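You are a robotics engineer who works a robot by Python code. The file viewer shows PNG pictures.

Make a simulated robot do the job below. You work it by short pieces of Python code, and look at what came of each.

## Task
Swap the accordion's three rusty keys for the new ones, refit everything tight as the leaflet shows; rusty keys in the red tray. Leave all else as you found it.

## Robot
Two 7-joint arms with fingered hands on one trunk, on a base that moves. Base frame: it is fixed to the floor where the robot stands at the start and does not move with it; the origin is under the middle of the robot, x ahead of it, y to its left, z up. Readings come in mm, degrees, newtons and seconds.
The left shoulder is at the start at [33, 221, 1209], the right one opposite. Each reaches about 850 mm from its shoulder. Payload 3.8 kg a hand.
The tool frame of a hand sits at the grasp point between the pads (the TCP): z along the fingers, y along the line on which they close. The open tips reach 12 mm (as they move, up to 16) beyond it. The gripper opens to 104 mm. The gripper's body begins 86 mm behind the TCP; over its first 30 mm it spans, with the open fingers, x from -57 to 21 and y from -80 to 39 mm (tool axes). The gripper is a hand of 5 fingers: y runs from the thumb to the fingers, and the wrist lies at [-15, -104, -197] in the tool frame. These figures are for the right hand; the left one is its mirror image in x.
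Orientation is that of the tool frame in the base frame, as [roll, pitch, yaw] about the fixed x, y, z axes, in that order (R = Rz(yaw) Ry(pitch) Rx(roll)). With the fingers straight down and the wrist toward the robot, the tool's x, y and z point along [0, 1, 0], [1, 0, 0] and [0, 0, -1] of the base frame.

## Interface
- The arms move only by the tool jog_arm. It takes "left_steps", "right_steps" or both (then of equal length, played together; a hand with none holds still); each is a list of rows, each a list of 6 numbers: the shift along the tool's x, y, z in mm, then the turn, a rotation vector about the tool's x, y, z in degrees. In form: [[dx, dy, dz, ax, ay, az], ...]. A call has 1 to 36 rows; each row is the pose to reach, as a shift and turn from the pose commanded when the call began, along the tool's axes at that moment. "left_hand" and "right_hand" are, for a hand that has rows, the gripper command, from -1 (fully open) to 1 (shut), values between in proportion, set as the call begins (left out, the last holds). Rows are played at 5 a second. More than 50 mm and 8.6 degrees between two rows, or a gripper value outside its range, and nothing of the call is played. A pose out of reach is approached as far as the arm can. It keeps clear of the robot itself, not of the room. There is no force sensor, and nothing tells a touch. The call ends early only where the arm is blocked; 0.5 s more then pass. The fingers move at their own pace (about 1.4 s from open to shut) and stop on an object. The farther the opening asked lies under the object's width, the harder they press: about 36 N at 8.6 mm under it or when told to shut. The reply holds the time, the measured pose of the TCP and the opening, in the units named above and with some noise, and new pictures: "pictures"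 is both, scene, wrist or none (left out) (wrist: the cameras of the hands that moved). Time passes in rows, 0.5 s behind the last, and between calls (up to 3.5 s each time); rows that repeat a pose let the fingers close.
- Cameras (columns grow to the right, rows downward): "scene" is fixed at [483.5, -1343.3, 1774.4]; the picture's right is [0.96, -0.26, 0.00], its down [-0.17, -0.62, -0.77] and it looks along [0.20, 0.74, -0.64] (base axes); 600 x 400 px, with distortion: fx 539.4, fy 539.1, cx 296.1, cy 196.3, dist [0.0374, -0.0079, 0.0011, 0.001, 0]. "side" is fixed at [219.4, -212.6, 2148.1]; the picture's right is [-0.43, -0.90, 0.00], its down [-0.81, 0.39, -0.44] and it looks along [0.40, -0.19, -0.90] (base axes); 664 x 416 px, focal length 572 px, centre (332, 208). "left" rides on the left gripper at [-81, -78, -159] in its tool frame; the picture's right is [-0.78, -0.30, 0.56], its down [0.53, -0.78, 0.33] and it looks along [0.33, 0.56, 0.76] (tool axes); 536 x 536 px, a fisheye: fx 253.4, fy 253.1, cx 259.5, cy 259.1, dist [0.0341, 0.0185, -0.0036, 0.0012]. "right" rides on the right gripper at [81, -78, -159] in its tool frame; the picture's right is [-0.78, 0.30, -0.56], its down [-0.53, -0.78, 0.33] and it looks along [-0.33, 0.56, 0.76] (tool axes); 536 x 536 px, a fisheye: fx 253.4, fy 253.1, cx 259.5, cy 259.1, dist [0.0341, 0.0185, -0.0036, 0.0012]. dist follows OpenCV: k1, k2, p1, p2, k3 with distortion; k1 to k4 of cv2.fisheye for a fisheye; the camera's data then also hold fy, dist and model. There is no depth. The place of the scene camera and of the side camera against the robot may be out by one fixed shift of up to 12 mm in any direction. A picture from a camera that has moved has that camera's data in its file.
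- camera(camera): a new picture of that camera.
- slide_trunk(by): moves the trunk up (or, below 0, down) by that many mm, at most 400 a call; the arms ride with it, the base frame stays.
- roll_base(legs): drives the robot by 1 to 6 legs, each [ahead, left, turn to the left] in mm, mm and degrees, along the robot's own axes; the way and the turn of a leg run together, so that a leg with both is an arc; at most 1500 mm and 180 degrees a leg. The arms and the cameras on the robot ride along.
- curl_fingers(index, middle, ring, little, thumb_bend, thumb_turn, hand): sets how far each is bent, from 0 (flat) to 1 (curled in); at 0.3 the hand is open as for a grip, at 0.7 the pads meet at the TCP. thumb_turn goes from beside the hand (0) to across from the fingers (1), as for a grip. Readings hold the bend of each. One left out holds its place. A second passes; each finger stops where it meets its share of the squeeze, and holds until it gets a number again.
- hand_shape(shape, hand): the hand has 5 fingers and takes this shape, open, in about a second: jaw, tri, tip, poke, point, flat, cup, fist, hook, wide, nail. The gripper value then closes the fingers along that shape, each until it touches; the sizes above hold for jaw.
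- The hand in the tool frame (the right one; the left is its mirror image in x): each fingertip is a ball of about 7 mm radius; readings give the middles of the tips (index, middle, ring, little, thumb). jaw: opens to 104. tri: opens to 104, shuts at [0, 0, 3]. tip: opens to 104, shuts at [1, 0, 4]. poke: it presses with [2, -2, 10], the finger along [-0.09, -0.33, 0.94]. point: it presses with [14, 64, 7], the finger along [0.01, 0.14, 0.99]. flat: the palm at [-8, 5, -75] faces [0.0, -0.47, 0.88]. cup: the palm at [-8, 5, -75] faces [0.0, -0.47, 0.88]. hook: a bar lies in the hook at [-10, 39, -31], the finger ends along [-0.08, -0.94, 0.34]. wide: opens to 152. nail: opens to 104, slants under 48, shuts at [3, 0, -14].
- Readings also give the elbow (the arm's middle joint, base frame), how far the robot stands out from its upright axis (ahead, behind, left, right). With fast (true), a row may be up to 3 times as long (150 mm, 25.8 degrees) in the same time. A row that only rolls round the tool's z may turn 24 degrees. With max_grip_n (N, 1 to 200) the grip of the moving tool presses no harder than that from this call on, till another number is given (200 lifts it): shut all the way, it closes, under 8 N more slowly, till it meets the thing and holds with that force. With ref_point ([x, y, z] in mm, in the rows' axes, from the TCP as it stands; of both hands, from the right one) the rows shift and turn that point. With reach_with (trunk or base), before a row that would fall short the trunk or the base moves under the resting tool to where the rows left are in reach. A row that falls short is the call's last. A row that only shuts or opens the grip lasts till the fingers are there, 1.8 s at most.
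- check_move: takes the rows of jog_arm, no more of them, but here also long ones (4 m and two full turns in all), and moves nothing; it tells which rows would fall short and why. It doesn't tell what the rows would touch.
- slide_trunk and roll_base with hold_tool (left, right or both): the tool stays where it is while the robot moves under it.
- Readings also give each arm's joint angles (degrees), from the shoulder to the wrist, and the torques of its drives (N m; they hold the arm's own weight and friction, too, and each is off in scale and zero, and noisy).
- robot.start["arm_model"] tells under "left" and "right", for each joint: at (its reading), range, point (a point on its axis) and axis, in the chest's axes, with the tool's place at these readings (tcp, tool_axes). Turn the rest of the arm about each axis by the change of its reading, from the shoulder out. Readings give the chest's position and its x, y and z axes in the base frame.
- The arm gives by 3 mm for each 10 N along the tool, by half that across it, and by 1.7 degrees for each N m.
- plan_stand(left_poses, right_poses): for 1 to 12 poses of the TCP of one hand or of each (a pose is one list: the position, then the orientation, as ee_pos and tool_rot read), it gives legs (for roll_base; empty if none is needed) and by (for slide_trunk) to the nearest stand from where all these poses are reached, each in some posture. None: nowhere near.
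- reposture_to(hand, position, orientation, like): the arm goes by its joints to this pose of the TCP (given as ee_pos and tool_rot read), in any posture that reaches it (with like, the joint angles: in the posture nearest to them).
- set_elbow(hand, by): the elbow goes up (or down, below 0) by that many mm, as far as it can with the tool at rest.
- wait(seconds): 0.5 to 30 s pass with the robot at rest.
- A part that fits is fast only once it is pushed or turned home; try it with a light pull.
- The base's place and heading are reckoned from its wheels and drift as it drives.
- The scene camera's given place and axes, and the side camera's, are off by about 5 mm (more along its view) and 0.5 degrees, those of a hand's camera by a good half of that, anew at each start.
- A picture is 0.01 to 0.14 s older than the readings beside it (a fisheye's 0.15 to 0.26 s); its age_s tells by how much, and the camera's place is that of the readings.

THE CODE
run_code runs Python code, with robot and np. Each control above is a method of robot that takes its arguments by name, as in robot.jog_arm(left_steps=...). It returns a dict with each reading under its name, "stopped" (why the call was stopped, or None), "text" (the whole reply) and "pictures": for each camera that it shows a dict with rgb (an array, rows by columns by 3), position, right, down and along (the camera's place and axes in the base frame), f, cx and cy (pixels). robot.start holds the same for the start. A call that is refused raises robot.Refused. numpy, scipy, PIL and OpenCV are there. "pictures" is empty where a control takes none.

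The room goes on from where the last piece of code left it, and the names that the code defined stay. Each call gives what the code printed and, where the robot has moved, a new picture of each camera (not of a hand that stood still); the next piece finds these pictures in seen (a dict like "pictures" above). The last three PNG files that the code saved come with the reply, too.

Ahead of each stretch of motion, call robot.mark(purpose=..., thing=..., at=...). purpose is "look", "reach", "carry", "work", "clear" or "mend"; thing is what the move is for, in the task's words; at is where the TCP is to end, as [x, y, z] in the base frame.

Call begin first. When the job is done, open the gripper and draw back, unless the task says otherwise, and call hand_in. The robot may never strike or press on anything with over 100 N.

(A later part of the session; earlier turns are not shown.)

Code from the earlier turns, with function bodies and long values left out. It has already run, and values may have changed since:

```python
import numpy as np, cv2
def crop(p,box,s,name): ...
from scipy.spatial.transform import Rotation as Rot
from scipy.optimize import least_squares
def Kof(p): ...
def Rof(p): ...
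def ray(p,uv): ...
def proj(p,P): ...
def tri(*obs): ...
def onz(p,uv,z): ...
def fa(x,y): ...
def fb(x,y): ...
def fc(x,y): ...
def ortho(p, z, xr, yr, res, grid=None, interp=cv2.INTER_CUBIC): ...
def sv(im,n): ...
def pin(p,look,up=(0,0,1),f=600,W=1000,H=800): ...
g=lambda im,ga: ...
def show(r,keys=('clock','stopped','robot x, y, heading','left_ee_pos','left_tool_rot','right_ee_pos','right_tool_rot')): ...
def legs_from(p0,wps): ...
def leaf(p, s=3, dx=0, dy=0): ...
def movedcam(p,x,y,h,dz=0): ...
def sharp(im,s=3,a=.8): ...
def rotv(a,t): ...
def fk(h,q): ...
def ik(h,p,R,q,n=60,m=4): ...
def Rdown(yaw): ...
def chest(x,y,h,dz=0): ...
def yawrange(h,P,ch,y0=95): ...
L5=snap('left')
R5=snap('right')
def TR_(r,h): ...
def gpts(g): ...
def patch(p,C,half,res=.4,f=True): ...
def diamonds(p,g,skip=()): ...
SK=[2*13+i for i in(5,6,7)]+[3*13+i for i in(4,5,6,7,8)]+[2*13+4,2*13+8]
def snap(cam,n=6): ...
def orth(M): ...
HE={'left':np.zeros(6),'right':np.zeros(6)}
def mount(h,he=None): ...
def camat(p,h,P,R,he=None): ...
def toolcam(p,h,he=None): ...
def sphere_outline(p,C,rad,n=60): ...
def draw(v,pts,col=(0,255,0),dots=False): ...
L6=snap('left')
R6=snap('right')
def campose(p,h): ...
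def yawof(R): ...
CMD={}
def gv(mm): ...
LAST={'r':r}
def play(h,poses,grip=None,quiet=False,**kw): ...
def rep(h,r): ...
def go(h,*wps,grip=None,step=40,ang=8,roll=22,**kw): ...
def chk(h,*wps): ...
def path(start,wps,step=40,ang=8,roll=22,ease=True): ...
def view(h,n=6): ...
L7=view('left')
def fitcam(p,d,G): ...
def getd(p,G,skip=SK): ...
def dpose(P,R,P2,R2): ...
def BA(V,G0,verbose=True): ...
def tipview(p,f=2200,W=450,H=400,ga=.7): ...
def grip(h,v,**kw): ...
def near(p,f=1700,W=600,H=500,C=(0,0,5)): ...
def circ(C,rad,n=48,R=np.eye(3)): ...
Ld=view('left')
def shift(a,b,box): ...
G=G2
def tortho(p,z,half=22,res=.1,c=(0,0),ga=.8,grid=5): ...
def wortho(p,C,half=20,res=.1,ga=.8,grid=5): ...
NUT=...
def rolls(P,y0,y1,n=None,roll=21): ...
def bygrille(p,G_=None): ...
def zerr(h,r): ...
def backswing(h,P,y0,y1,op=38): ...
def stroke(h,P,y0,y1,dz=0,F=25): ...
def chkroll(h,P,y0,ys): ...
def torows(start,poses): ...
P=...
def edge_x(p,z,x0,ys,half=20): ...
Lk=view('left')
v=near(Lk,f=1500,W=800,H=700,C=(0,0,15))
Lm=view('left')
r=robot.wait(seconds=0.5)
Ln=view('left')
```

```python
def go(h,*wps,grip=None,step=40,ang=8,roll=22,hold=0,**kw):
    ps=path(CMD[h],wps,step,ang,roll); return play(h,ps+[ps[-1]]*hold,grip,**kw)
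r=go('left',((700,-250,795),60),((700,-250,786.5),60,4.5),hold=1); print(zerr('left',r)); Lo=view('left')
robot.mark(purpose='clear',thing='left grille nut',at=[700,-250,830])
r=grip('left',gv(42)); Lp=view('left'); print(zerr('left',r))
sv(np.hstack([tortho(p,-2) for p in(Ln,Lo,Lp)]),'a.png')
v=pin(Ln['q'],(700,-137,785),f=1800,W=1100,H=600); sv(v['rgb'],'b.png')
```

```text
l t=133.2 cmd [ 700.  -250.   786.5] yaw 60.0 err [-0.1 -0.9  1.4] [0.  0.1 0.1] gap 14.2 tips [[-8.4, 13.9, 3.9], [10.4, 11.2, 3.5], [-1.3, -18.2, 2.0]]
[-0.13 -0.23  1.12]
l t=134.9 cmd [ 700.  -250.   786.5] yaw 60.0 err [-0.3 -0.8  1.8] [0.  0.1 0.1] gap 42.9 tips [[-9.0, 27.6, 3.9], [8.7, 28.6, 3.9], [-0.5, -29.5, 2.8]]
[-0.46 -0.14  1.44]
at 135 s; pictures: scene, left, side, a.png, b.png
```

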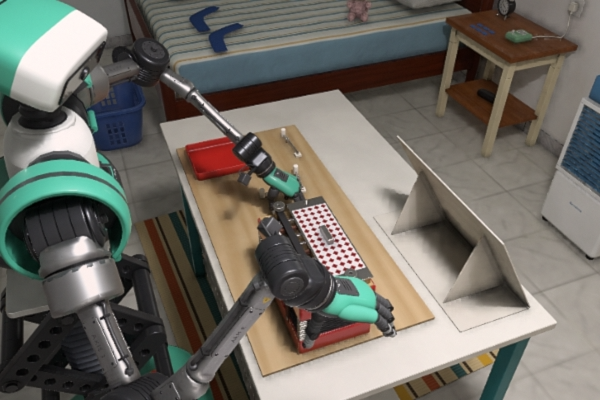

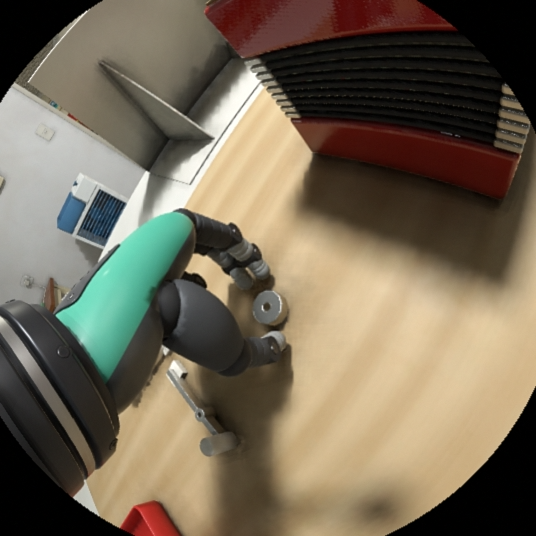

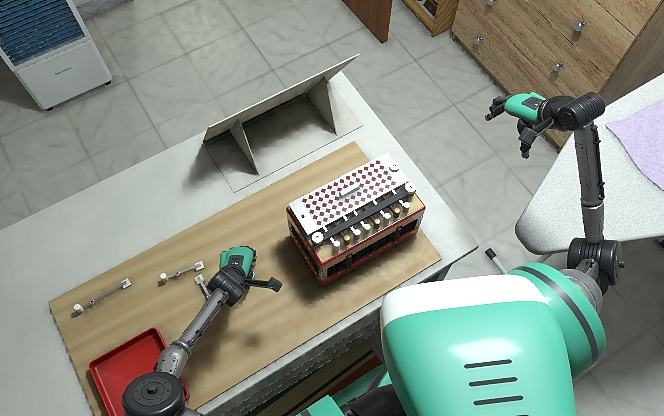

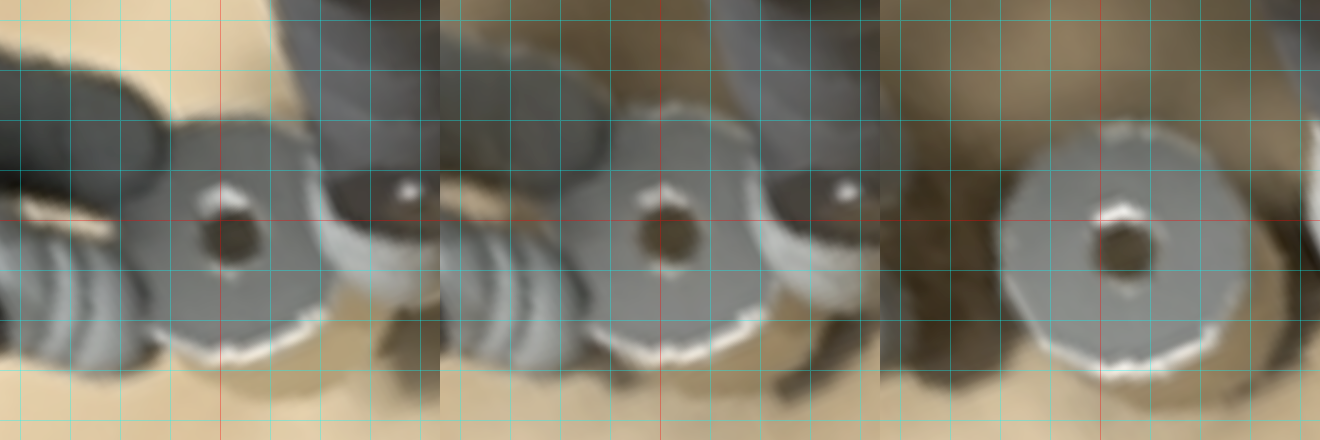

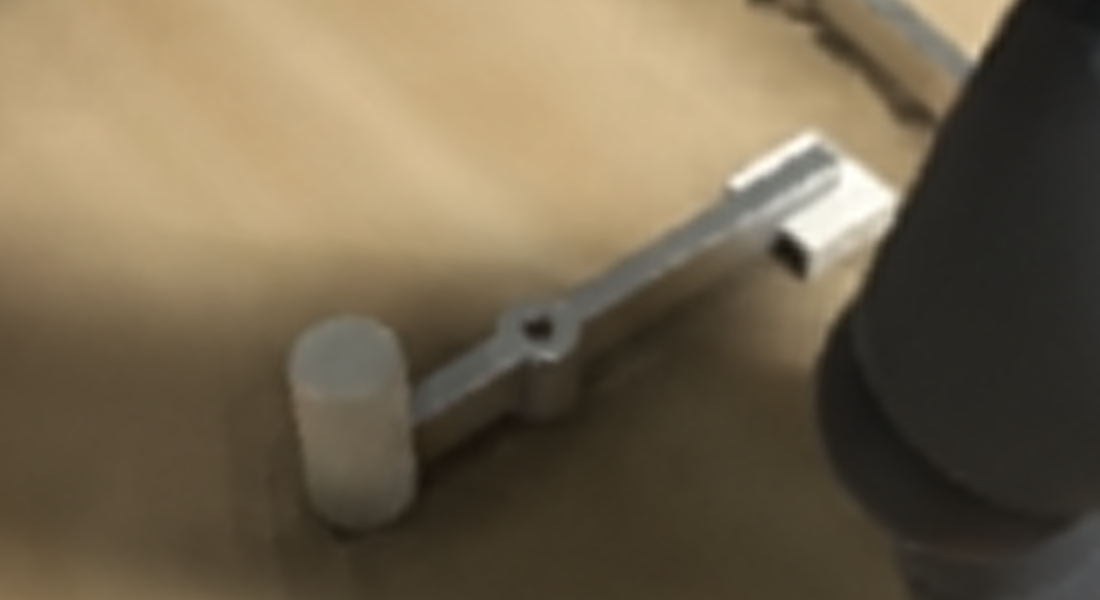

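```python
PARK={'gL':np.array([700,-250,786.5])}
robot.mark(purpose='clear',thing='left grille nut',at=[670,-280,1030])
r=go('left',((700,-250,830),60),((685,-262,950),80),((670,-280,1030),91.5),hold=1); Lq=view('left'); print(bygrille(Lq),len(Lq['d']))
robot.mark(purpose='reach',thing='right grille nut',at=[707,-661,969])
r=robot.hand_shape(shape='tri',hand='right'); LAST['r']=r; rep('right',r)
PR=NUT['gR']+[0,0,-2.5]
def chkp(h,poses):
    t=robot.check_move(**{h+'_steps':torows(CMD[h],poses)}); print(t['text'].split('\n')[0][:330])
chkp('right',[(np.array([660,-740,1050.]),Rdown(60)),(PR+[0,0,35],Rdown(30))]+[(PR,Rdown(y)) for y in range(30,-61,-10)])
chkp('right',[(np.array([660,-740,1050.]),Rdown(60)),(PR+[0,0,35],Rdown(30))]+[(PR,Rdown(y)) for y in list(range(30,180,30))+list(range(180,281,10))])
```

```text
l t=137.3 cmd [ 670. -280. 1030.] yaw 91.5 err [-0.3 -0.1  0.8] [ 0.  -0.2  0.1] gap 42.9 tips [[-9.0, 27.6, 3.9], [8.7, 28.6, 3.9], [-0.5, -29.5, 2.8]]
[-1.24 -0.78 -0.51  0.13 -0.45 -0.25] 27
r t=138.2 cmd [ 597.9 -869.7 1091.5] yaw 93.0 err [ 0.6 -0.8 -0.5] [ 0.1  0.  -0. ] gap 101.8 tips [[7.5, 58.3, 2.9], [-9.5, 59.8, 4.6], [-0.3, -59.3, 1.7]]
every row is in reach
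every row is in reach
at 138 s; pictures: scene, left, side
```

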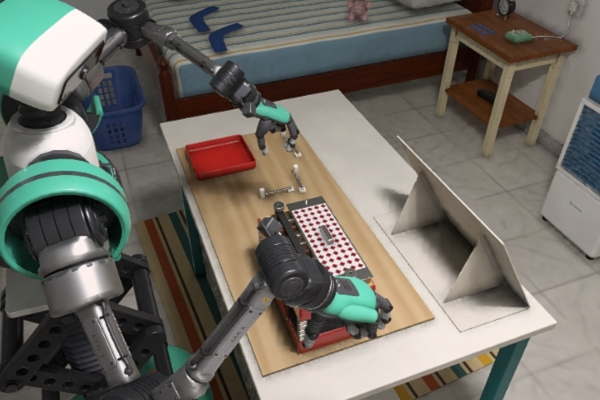

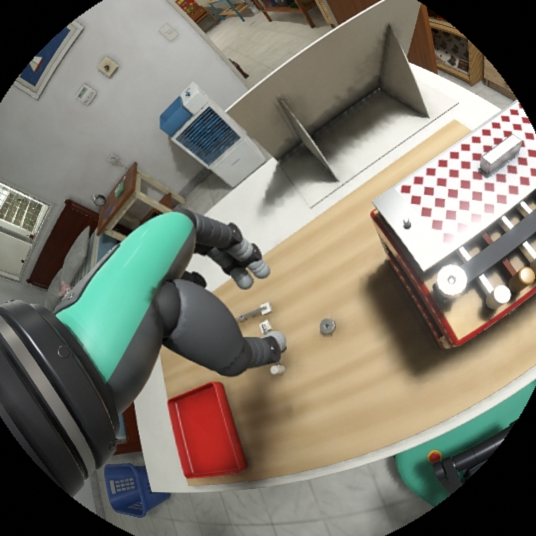

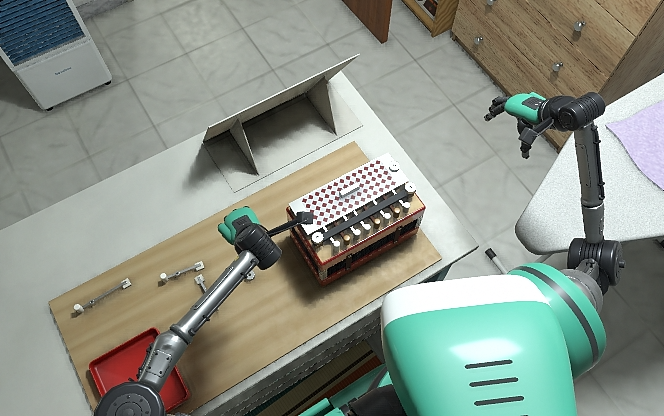

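```python
r=go('right',((668,-730,1040),60),grip=gv(42),hold=2); Ra=view('right')
r=go('right',(PR+[0,0,28],-10),hold=2); Rb=view('right'); print(r['right_joint angles'],r['right_elbow'])
for p in(Ra,Rb): p['d']=getd(p,G); print(len(p['d']),end=' ')
for p in (L5,L6,R5,R6,Ld,Lq): pass
BAV=[L5,L6,Ld,Lq,R5,R6,Ra,Rb]
G,he=BA(BAV,G); HE.update(he)
sv(np.vstack([np.hstack([wortho(p['q'],NUT[k],18,.1,grid=18) for p in (R6,Ra,Rb)]) for k in('gR','bR')]),'a.png')
```

```text
r t=140.1 cmd [ 668. -730. 1040.] yaw 60.0 err [-0.1  0.7  0. ] [-0.   0.1 -0.3] gap 42.1 tips [[9.6, 28.4, 4.0], [-7.7, 28.6, 3.6], [-0.1, -28.6, 2.8]]
r t=142.6 cmd [ 707.1 -661.3  996.8] yaw -10.0 err [-1.  -1.7 -2. ] [-0.1  0.1  0.1] gap 42.5 tips [[9.6, 28.4, 4.0], [-7.7, 28.6, 3.6], [-0.1, -28.6, 2.8]]
[101.3, 38.1, -102.1, 86.3, 76.6, -114.5, 147.2] [480.7, -785.4, 1234.8]
23 23 
G [ 704.66 -536.81  957.13    1.4    16.89   16.76] [0.4  0.4  2.51 0.08 0.03 0.03]
HE L [-0.35  1.93  4.2  -0.07  0.34  0.1 ] [0.53 0.59 2.48 0.09 0.07 0.08]
HE R [ 1.01 -0.81 -4.2   0.35 -0.15  0.15] [0.52 0.56 2.48 0.08 0.07 0.08]
cmd off [[-0.17  0.33  0.11  0.04 -0.03  0.01]
 [-0.05 -0.11 -0.33 -0.04  0.04  0.  ]] rms 0.4846391050921106
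l [ 0.04 -0.07 -0.09  0.03 -0.01  0.02]
l [0.06 0.88 0.02 0.07 0.02 0.08]
l [-0.3   0.45  0.41  0.07 -0.03 -0.02]
l [-0.62  0.29  0.18  0.07 -0.22 -0.03]
r [ 0.05 -0.18 -0.16 -0.05  0.02  0.07]
r [-0.16  0.04 -0.35 -0.02 -0.01  0.07]
r [ 0.04  0.11 -0.17 -0.07  0.13 -0.2 ]
r [-0.16 -0.51 -0.9  -0.1   0.09  0.03]
at 143 s; pictures: scene, right, side, a.png
```

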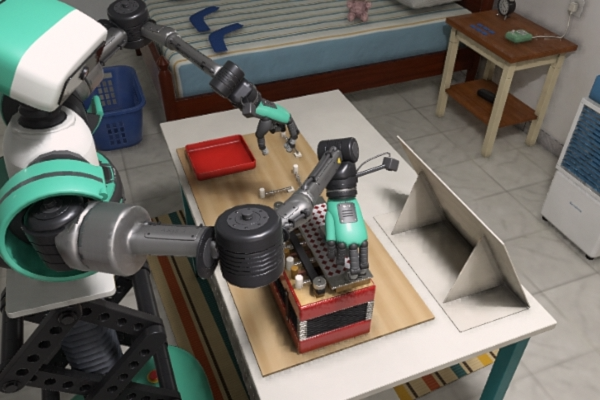

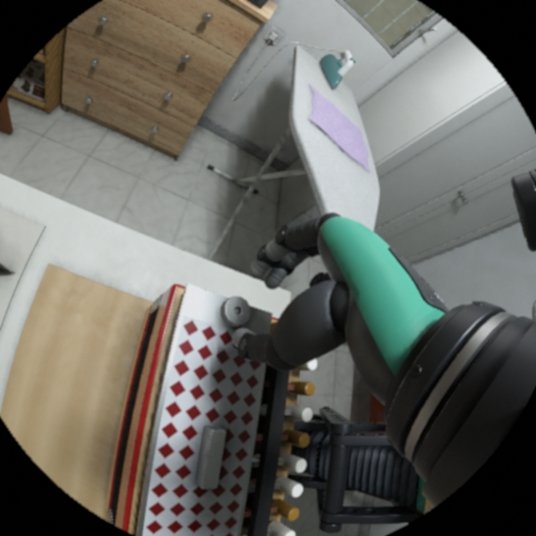

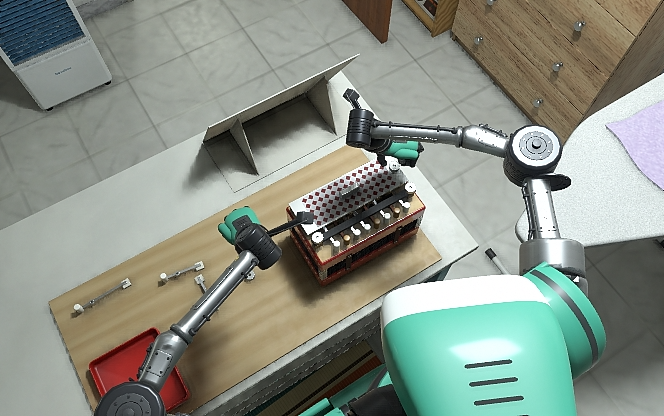

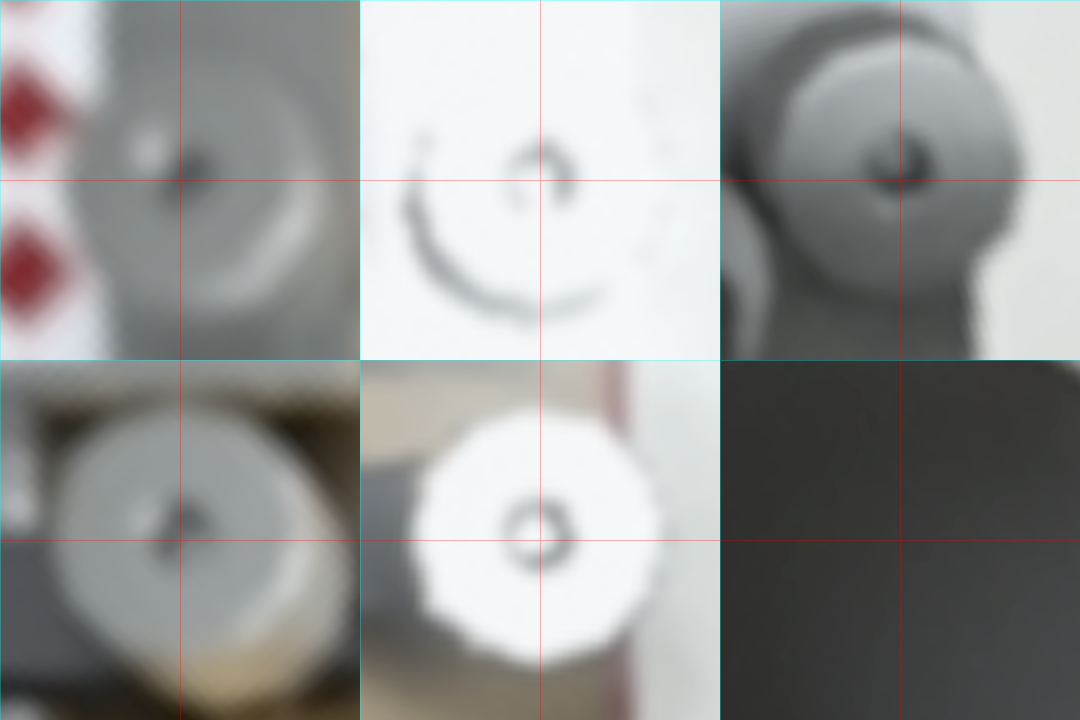

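```python
NUT=dict(gL=np.array([701.0,-411.7,970.4]),bL=np.array([632.9,-413.5,970.4]),gR=np.array([707.8,-661.6,970.4]),bR=np.array([639.7,-663.4,970.4]))
PR=NUT['gR']+[0,0,-1.9]
r=go('right',(PR,-10),step=14,hold=1); Rc_=view('right')
robot.mark(purpose='work',thing='right grille nut',at=PR.tolist())
r=stroke('right',PR,-10,250); rep('right',r); print(zerr('right',r),r['right_joint angles'],r['right_elbow']); Rd=view('right')
sv(np.hstack([tortho(p,-2) for p in(Rc_,Rd)]),'a.png')
```

```text
r t=143.9 cmd [ 707.8 -661.6  968.5] yaw -10.0 err [ 0.2  0.4 -0.4] [-0.1  0.   0.2] gap 42.5 tips [[9.6, 28.4, 4.0], [-7.7, 28.6, 3.6], [-0.1, -28.6, 2.8]]
r t=148.4 cmd [ 707.8 -661.6  968.5] yaw -110.0 err [-0.7 -2.1 -0.5] [0.4 0.1 0.3] gap 15.7 tips [[9.2, 14.4, 3.0], [-8.2, 16.4, 3.6], [1.0, -16.8, 1.7]]
[-0.79 -1.56  0.45] [97.4, 32.1, -106.5, 48.8, 125.2, -109.4, -139.9] [497.6, -763.3, 1214.8]
at 148 s; pictures: scene, right, side, a.png
```

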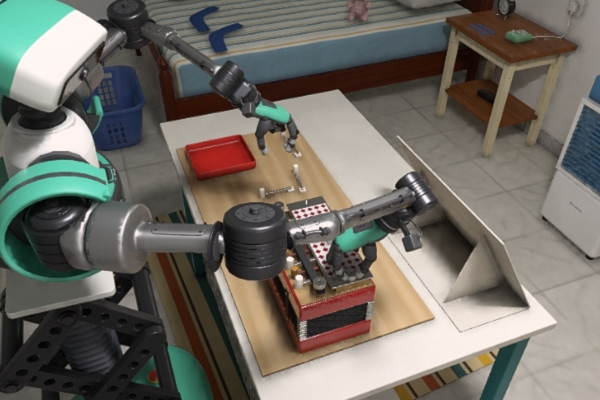

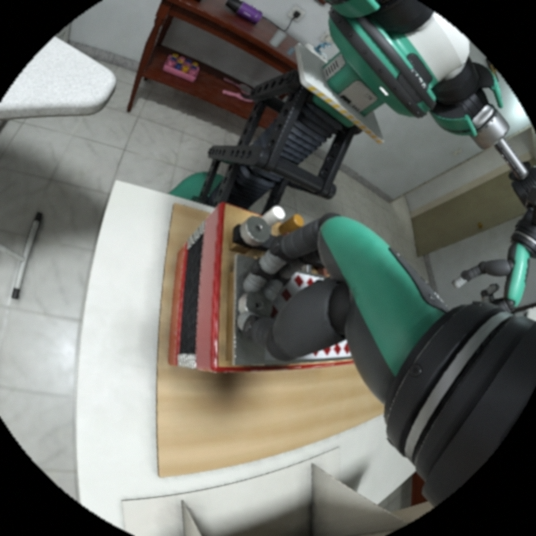

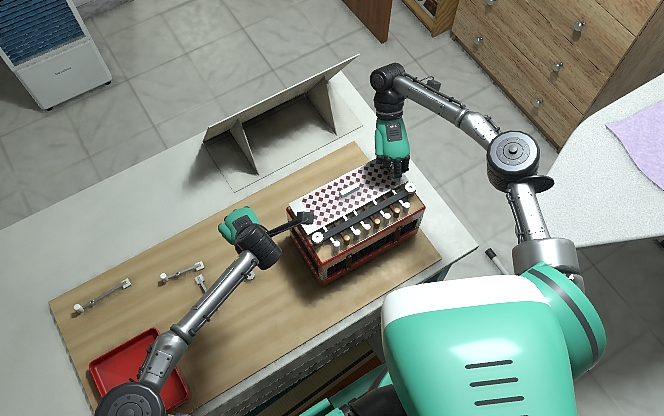

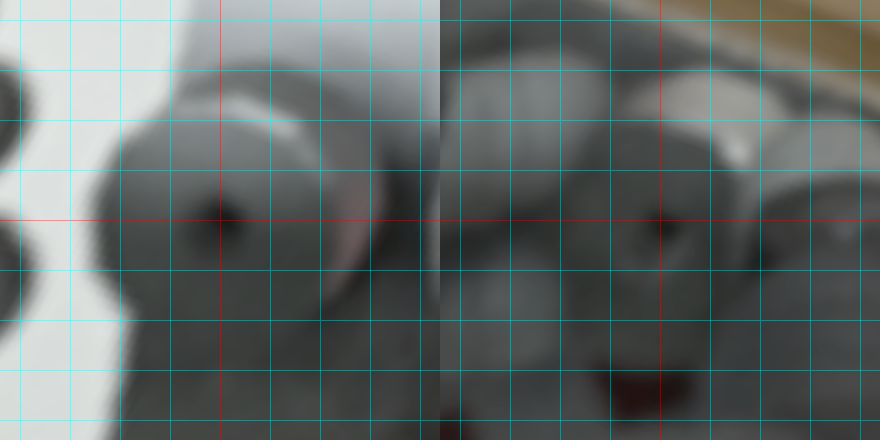

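```python
def unscrew(h,P,y0,y1,turned,pull_from=1500,maxn=8):
    for i in range(maxn):
        P=P+[0,0,(y1-y0)/360*.95]
        r=backswing(h,P,y1,y0)
        if r['stopped']: return P,turned,False
        turned+=y1-y0; pull=turned>=pull_from
        r=play(h,[CMD[h]]+rolls(P,y0,y1)+([(P+[0,0,4.5],Rdown(y1))]*3 if pull else []),grip=1,max_grip_n=25,quiet=True)
        e=zerr(h,r); print(turned,r['clock'],e,r[h+'_finger_gap'],r[h+'_fingertips'][4],r['stopped'],r[h+'_joint angles'])
        if r['stopped'] or np.hypot(*e[:2])>4: return P,turned,False
        if pull and e[2]>-1.4: return P,turned,True
    return P,turned,False
PR,tR,free=unscrew('right',PR,-10,250,260,maxn=6); print(free)
Re=view('right'); sv(np.hstack([tortho(p,-2) for p in(Rd,Re)]),'a.png')
```

```text
520 157.2 [-1.17 -1.16 -0.39] 14.4 [-4.3, -16.5, 2.4] None [97.9, 32.5, -107.1, 49.6, 125.7, -108.9, -139.5]
780 166.3 [-0.4   1.05 -0.33] 15.2 [0.4, -15.5, 2.3] None [98.0, 32.1, -107.2, 49.0, 126.3, -109.3, -139.2]
1040 175.6 [-0.91 -1.33  0.64] 16.4 [1.0, -16.2, 2.8] None [98.3, 32.5, -107.2, 49.8, 125.8, -109.1, -139.3]
1300 184.4 [-0.   -0.3  -0.15] 15.4 [0.4, -16.5, 1.7] None [97.4, 32.1, -106.0, 48.9, 125.2, -109.8, -139.0]
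1560 193.8 [-0.08 -1.06 -0.63] 15.2 [0.2, -16.7, 2.0] None [98.2, 32.2, -106.9, 49.2, 125.7, -109.8, -139.2]
True
at 194 s; pictures: scene, right, side, a.png
```

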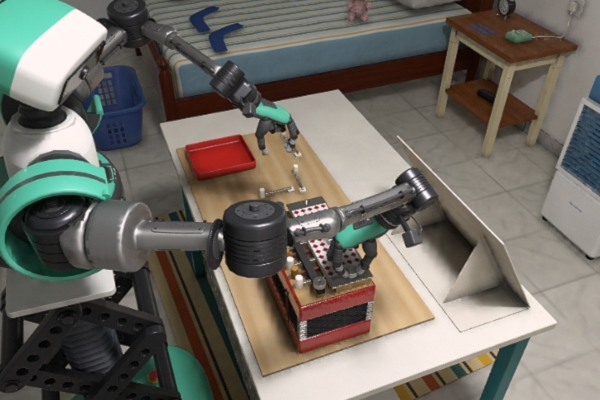

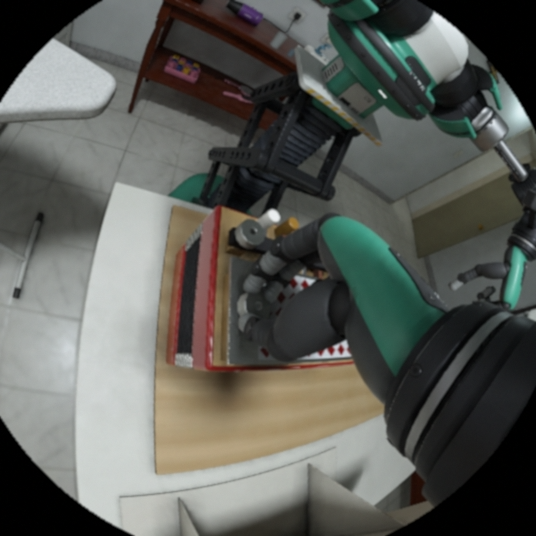

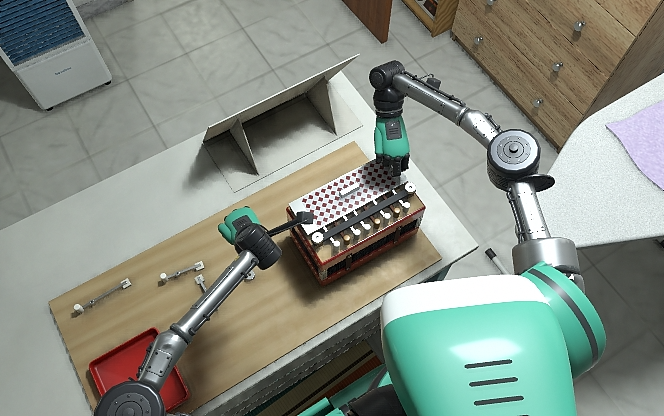

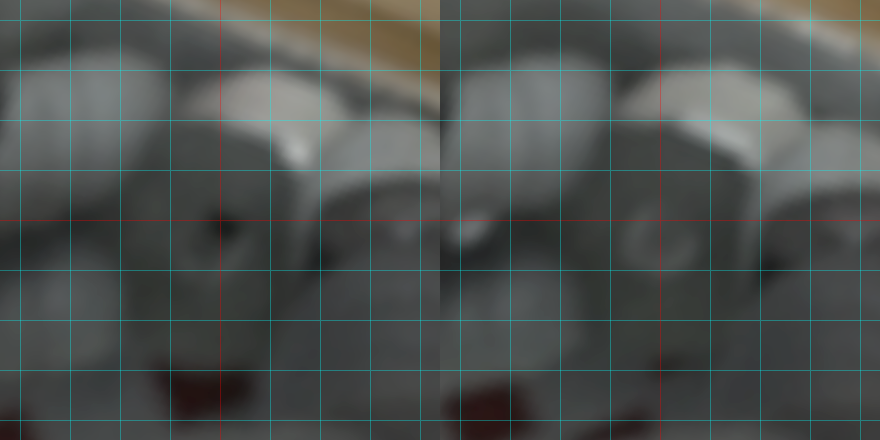

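```python
Re['q']=camat(Re,'right',*campose(Re,'right'))
sv(np.hstack([ortho(p['q'],773,(400,1000),(-1000,-560),1,50) for p in (R6,Re,Ra)]),'a.png')
sv(np.hstack([ortho(p['q'],900,(200,800),(-1200,-760),1,50) for p in (R6,Re,Ra)]),'b.png')
```

```text
at 194 s; pictures: a.png, b.png
```

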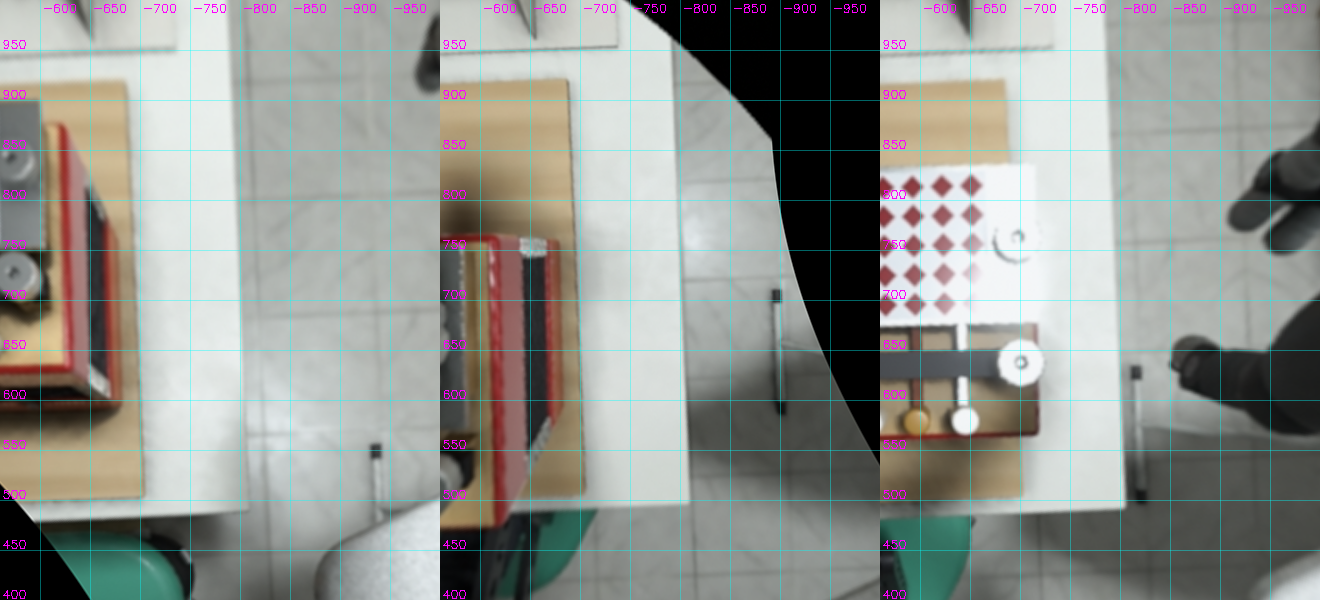

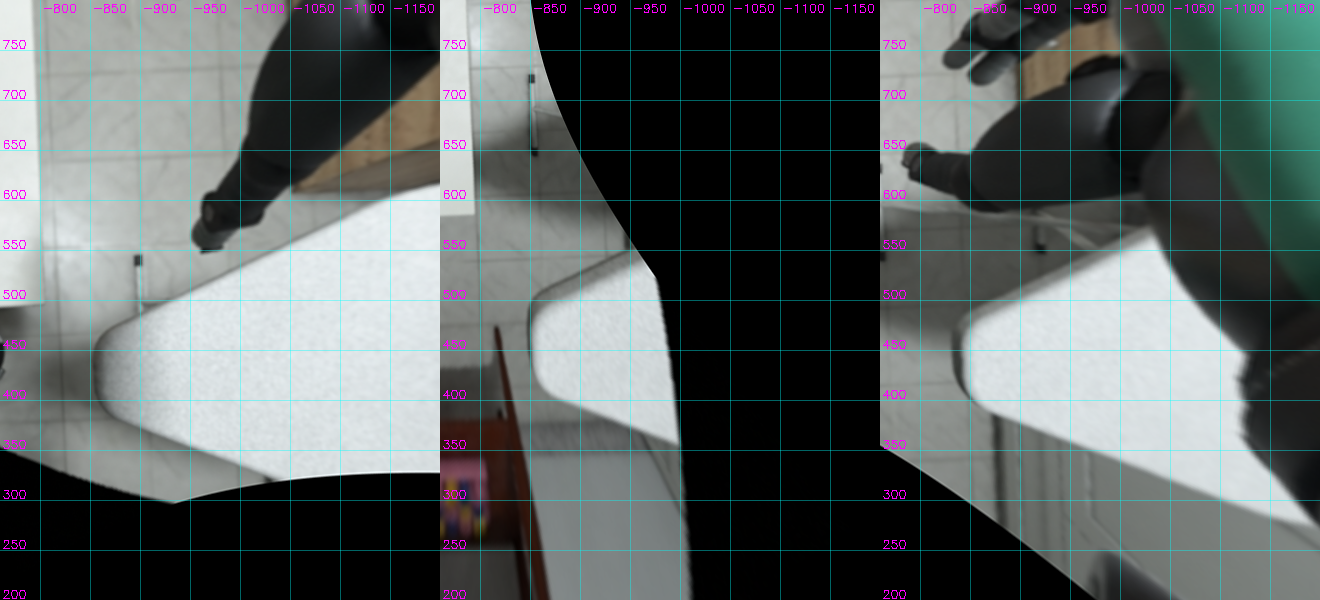

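```python
robot.mark(purpose='carry',thing='right grille nut',at=[545,-752,785])
wps=((PR+[0,0,12],250,5),(PR+[0,0,30],248,12),((670,-730,1010),200),((585,-755,985),140),((545,-752,900),100),((545,-752,815),95))
chkp('right',path(CMD['right'],wps,step=200,ang=40,ease=False))
r=go('right',*wps[:4],quiet=True); rep('right',r); print(r['right_elbow'])
r=go('right',*wps[4:],hold=1); print(r['right_elbow'],r['right_joint angles']); Rf=view('right')
sv(np.hstack([tortho(p,-2) for p in(Re,Rf)]),'a.png')
Rf['q']=camat(Rf,'right',*campose(Rf,'right'))
sv(np.hstack([ortho(p['q'],773,(450,750),(-850,-600),.6,50) for p in (R6,Re,Rf)]),'b.png')
```

```text
every row is in reach
r t=198.0 cmd [ 585. -755.  985.] yaw 140.0 err [-0.2 -0.9  0.3] [-0. -0.  0.] gap 15.2 tips [[9.1, 12.1, 2.7], [-7.5, 14.8, 4.0], [0.5, -16.6, 3.9]]
[211.6, -935.3, 1192.4]
r t=200.2 cmd [ 545. -752.  815.] yaw 95.0 err [-0.5  0.4 -0.3] [-0.   0.1 -0.1] gap 14.7 tips [[9.1, 12.1, 2.7], [-7.5, 14.8, 4.0], [-0.2, -16.4, 2.9]]
[217.5, -934.4, 1193.6] [89.7, 98.6, -126.1, 128.9, 22.8, -34.0, 64.4]
at 200 s; pictures: scene, right, side, a.png, b.png
```

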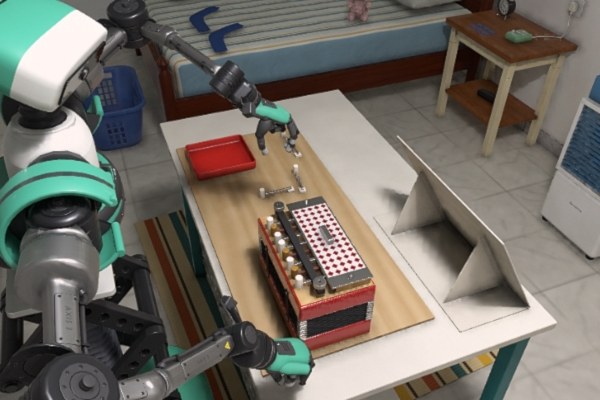

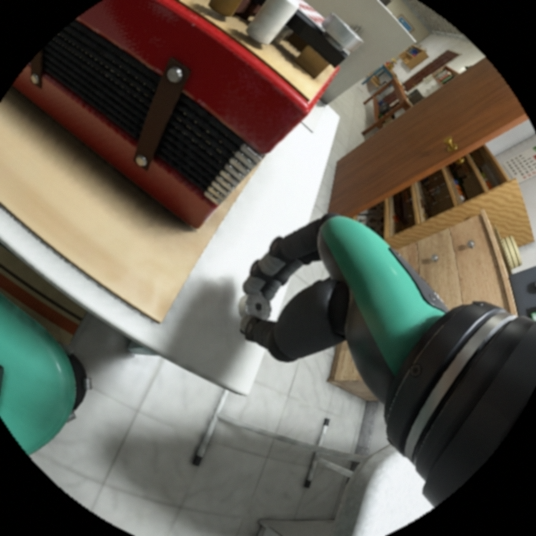

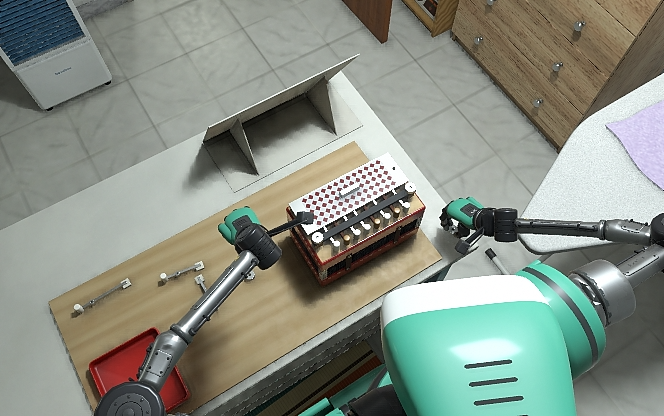

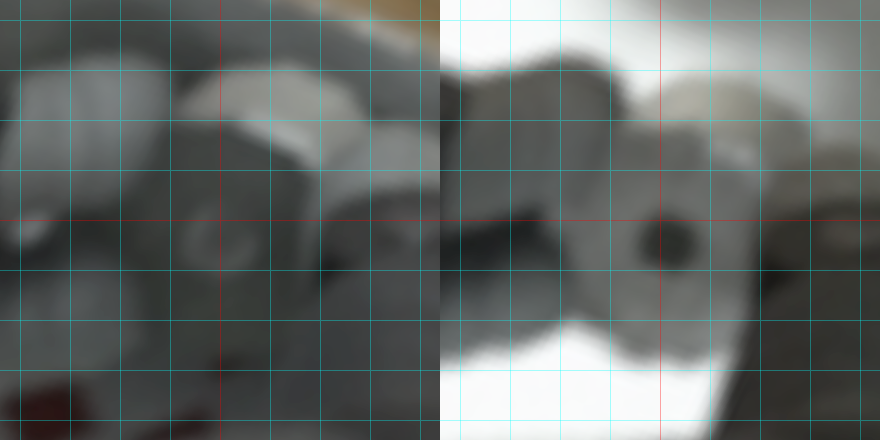

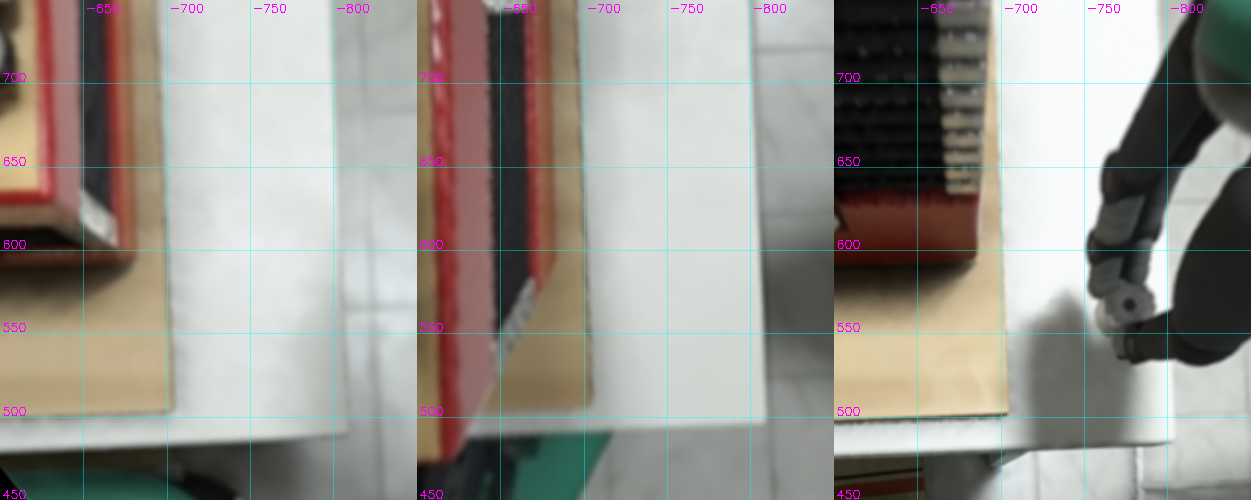

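```python
r=go('right',((545,-752,790),95),((545,-752,779),95,4),hold=1); print(zerr('right',r)); Rg=view('right')
robot.mark(purpose='clear',thing='right grille nut',at=[560,-760,1010])
r=grip('right',gv(42)); Rh=view('right'); print(zerr('right',r))
PARK['gR']=np.array([545,-752,779.])
sv(np.hstack([tortho(p,-2) for p in(Rf,Rg,Rh)]),'a.png')
C=np.array([G[0],G[1],G[2]+14])
sv(np.vstack([np.hstack([wortho(p['q'],C+[0,0,dz],36,.2,grid=6) for p in (L6,Ld,Lq,Rb)]) for dz in(0,-3)]),'b.png')
```

```text
r t=201.4 cmd [ 545. -752.  779.] yaw 95.0 err [-0.7  0.3 -1.4] [-0.   0.2  0. ] gap 15.9 tips [[9.1, 12.1, 2.7], [-7.5, 14.8, 4.0], [0.9, -15.8, 1.8]]
[-0.63  0.4  -0.97]
r t=203.1 cmd [ 545. -752.  779.] yaw 95.0 err [-0.7  0.3 -1. ] [-0.   0.1 -0.1] gap 42.2 tips [[7.7, 27.3, 4.2], [-7.8, 27.8, 4.0], [0.7, -29.4, 2.5]]
[-0.84  0.71 -0.6 ]
at 203 s; pictures: scene, right, side, a.png, b.png
```

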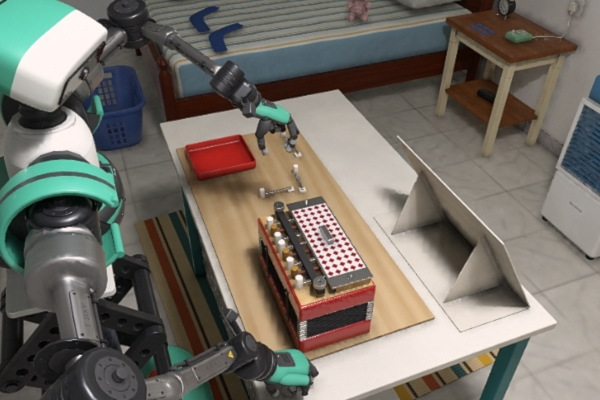

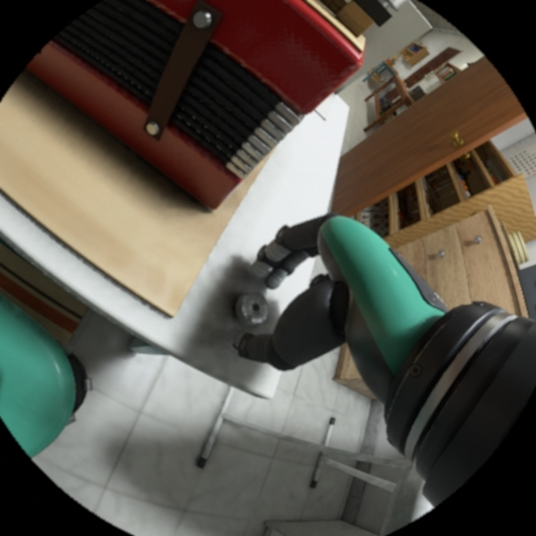

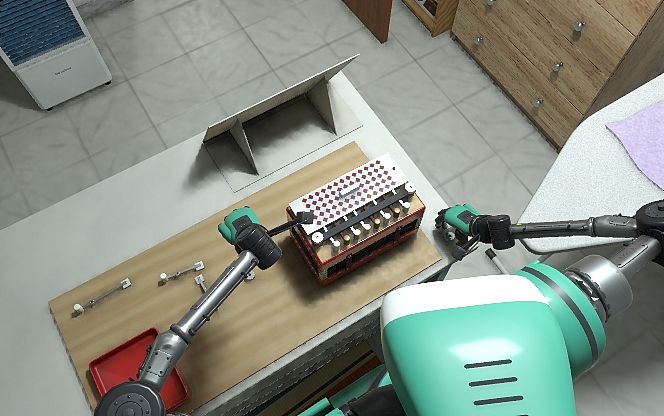

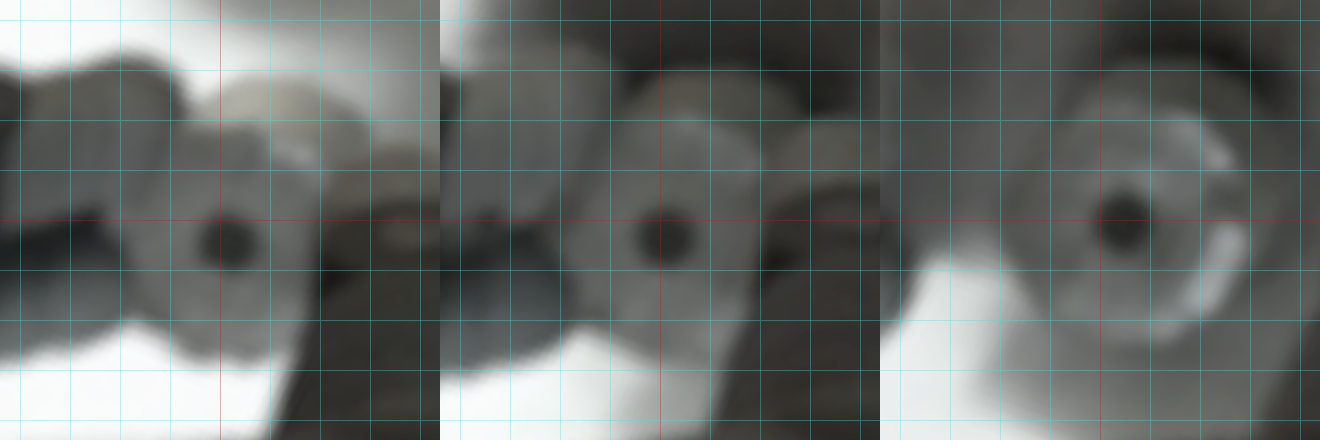

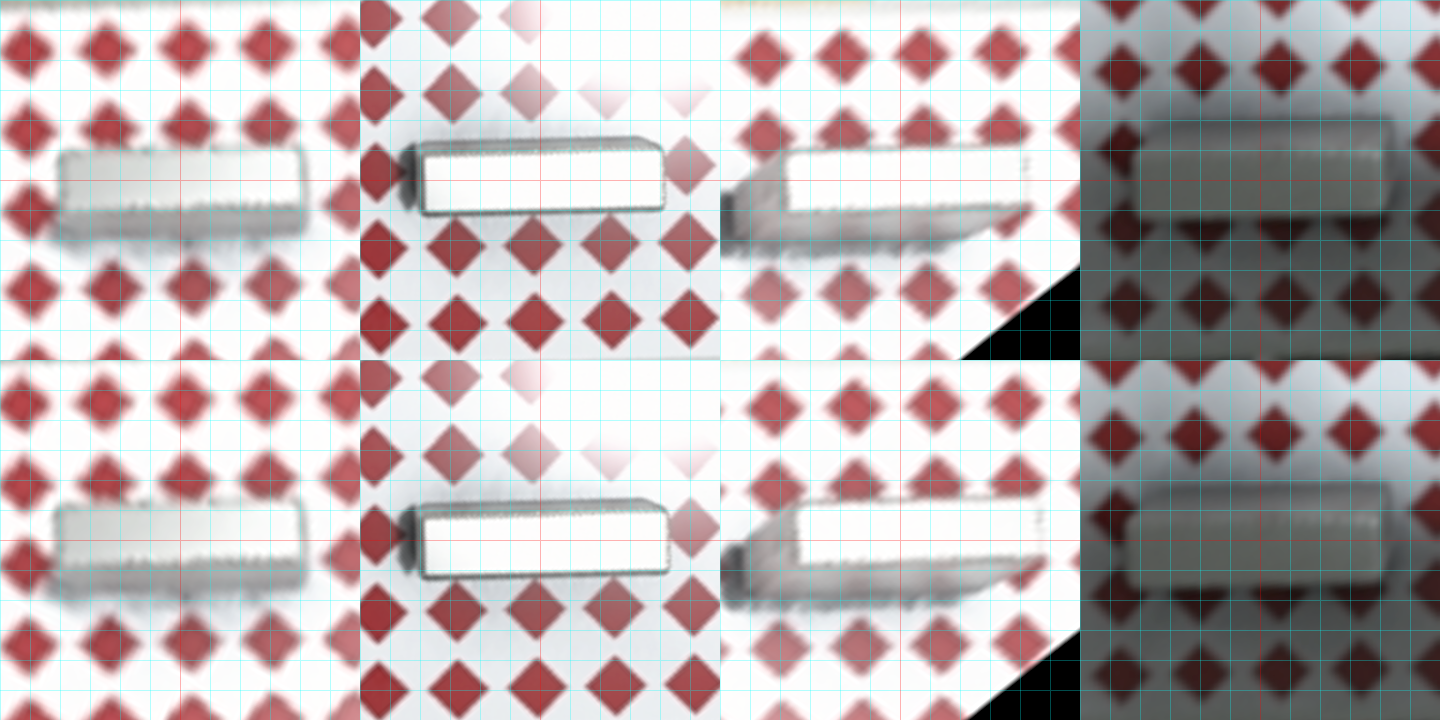

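```python
def play2(pl,pr,gl=None,gr=None,**kw):
    n=max(len(pl),len(pr)); pl=pl+[pl[-1]]*(n-len(pl)); pr=pr+[pr[-1]]*(n-len(pr))
    for i in range(0,n,36):
        a=dict(left_steps=torows(CMD['left'],pl[i:i+36]),right_steps=torows(CMD['right'],pr[i:i+36]))
        if i==0 and gl is not None: a['left_hand']=gl
        if i==0 and gr is not None: a['right_hand']=gr
        r=robot.jog_arm(**a,**kw); LAST['r']=r
        if r['stopped']:
            print('STOPPED',r['stopped']); CMD['left']=TR_(r,'left');CMD['right']=TR_(r,'right'); return r
        CMD['left']=pl[i:i+36][-1];CMD['right']=pr[i:i+36][-1]
    rep('left',r);rep('right',r);return r
def pth(h,*wps,hold=0,**kw):
    ps=path(CMD[h],wps,**kw); return ps+[ps[-1]]*hold
YA=90+G[3]
H=np.array([G[0],G[1],G[2]+12])
robot.mark(purpose='reach',thing='grille',at=H.tolist())
r=play2(pth('left',((700,-480,1025),YA),(H+[0,0,28],YA,25),hold=2),pth('right',((545,-752,810),95,16),((548,-765,960),90),((570,-780,1010),80),hold=1),gl=gv(30))
Lr=view('left'); print(bygrille(Lr),len(Lr['d']))
sv(tortho(Lr,CMD['left'][0][2]-(G[2]+14.5),half=40,res=.15),'a.png')
```

```text
l t=205.6 cmd [ 704.7 -536.8  997.1] yaw 91.4 err [0.3 0.7 2. ] [0.1 0.  0.2] gap 27.0 tips [[-9.2, 22.2, 4.7], [8.4, 21.9, 3.9], [0.6, -22.4, 3.1]]
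r t=205.6 cmd [ 570. -780. 1010.] yaw 80.0 err [ 0.3 -0.8 -1.1] [ 0.1 -0.   0.1] gap 42.2 tips [[7.7, 27.3, 4.2], [-7.8, 27.8, 4.0], [0.7, -29.4, 2.5]]
[0.23 0.59 1.25 0.1  0.12 0.22] 29
at 206 s; pictures: scene, right, left, side, a.png
```

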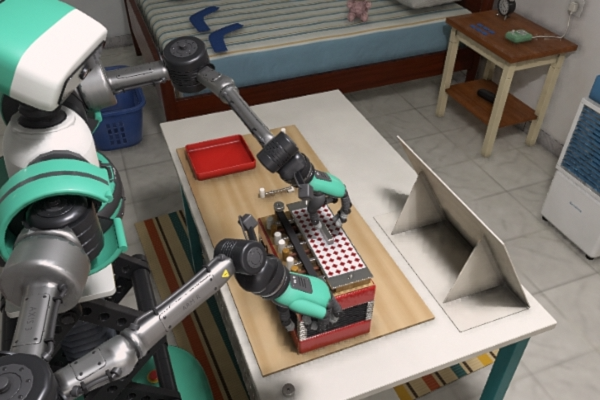

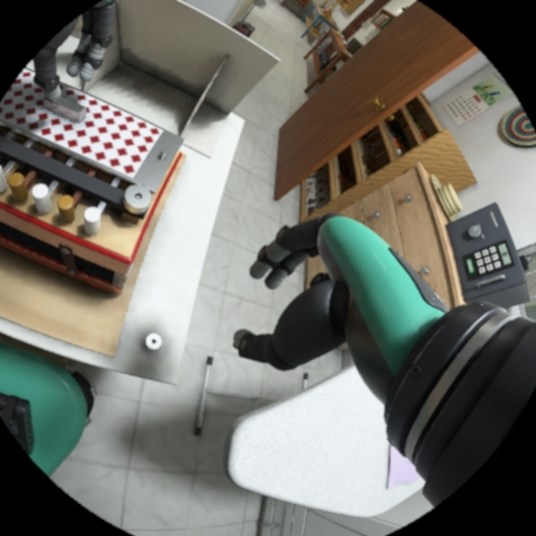

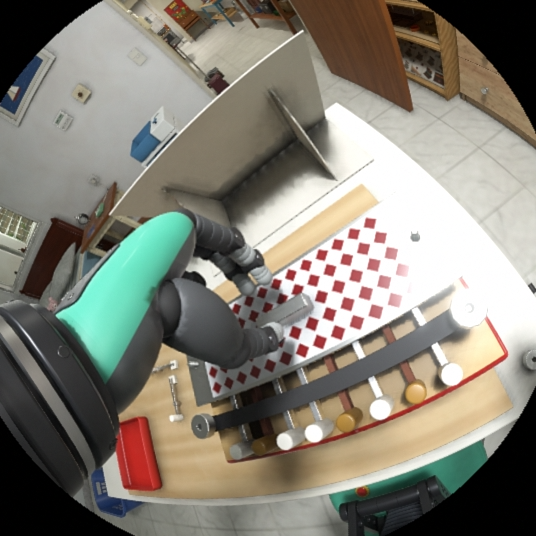

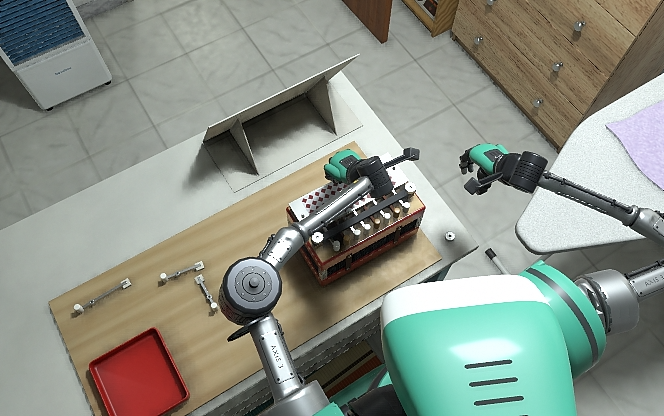

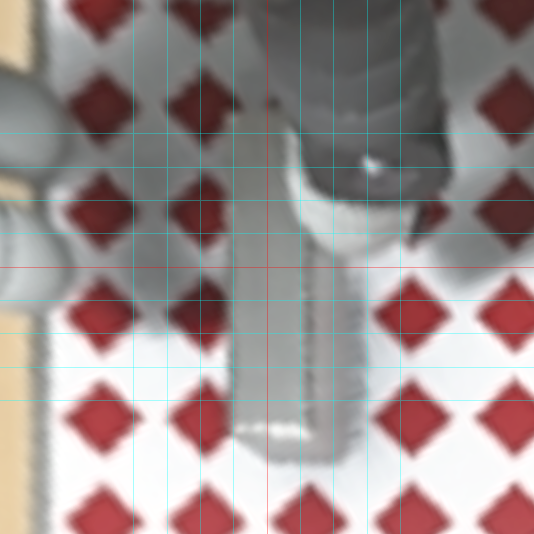

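```python
Ri=view('right'); print(bygrille(Ri),len(Ri['d']))
H=np.array([G[0]-.2,G[1]-.4,968.3])
r=go('left',(H,YA),step=14,hold=1); Ls=view('left'); print(bygrille(Ls))
r=grip('left',1,max_grip_n=22); Lt=view('left'); print(bygrille(Lt))
robot.mark(purpose='carry',thing='grille',at=[545,-190,787])
r=go('left',(H+[0,0,6],YA,2),hold=1); print(zerr('left',r)); Lu=view('left')
def grille_in_tool(p,guess):
    # pose of the grille in the tool frame: guess=(position, rotation)
    q=toolcam(p,p['h']); pts0=gpts([0,0,0,0,G[4],G[5]]); t,R=guess
    for it in range(2):
        qq=dict(q); qq['position']=R.T@(q['position']-t); qq['right'],qq['down'],qq['along']=Rof(q)@R
        d=diamonds(qq,[0,0,0,0,G[4],G[5]],SK); ks=list(d); uv=np.array([d[k] for k in ks])
        f=lambda x:(proj(q,pts0[ks]@(Rot.from_rotvec(x[3:]).as_matrix()@R).T+t+x[:3])-uv).ravel()
        s=least_squares(f,np.zeros(6),loss='soft_l1',f_scale=.15); t=t+s.x[:3]; R=Rot.from_rotvec(s.x[3:]).as_matrix()@R
    return t,R,len(ks),s.fun.std()
RG0=Rdown(90).T
for p in(Ls,Lt,Lu):
    t,R,n,e=grille_in_tool(p,(np.array([0,0,12.]),RG0)); print(t,np.degrees(Rot.from_matrix(R@RG0.T).as_rotvec()),n,e)
```

```text
[ 0.23 -0.86  0.34  0.19  0.09  0.21] 33
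l t=206.7 cmd [ 704.5 -537.2  968.3] yaw 91.4 err [-0.2 -0.3  0.1] [ 0.1 -0.1  0.2] gap 27.0 tips [[-9.2, 22.2, 4.7], [8.4, 21.9, 3.9], [0.6, -22.4, 3.1]]
[0.12 1.14 2.17 0.11 0.15 0.27]
l t=208.4 cmd [ 704.5 -537.2  968.3] yaw 91.4 err [-0.5 -0.3 -0.3] [0.1 0.  0.2] gap 6.8 tips [[-10.3, 11.8, 4.2], [7.5, 11.8, 3.8], [-0.1, -12.9, 2.3]]
[-0.14  0.83  0.46  0.03  0.13  0.57]
l t=209.7 cmd [ 704.5 -537.2  974.3] yaw 91.4 err [-0.4  0.1  0. ] [0.1 0.  0.3] gap 6.8 tips [[-10.3, 11.8, 4.2], [7.2, 11.2, 4.0], [-1.4, -11.9, 3.4]]
[0.42 0.04 0.26]
[-0.75  0.12 13.38] [-0.14 -0.11  0.26] 28 0.18008111734535742
[-0.43  0.37 11.66] [-0.11 -0.03  0.56] 30 0.15257541964374896
[-1.01  0.37 11.81] [ 0.57 -0.72  0.66] 31 0.1103277276117107
at 210 s; pictures: scene, left, side
```

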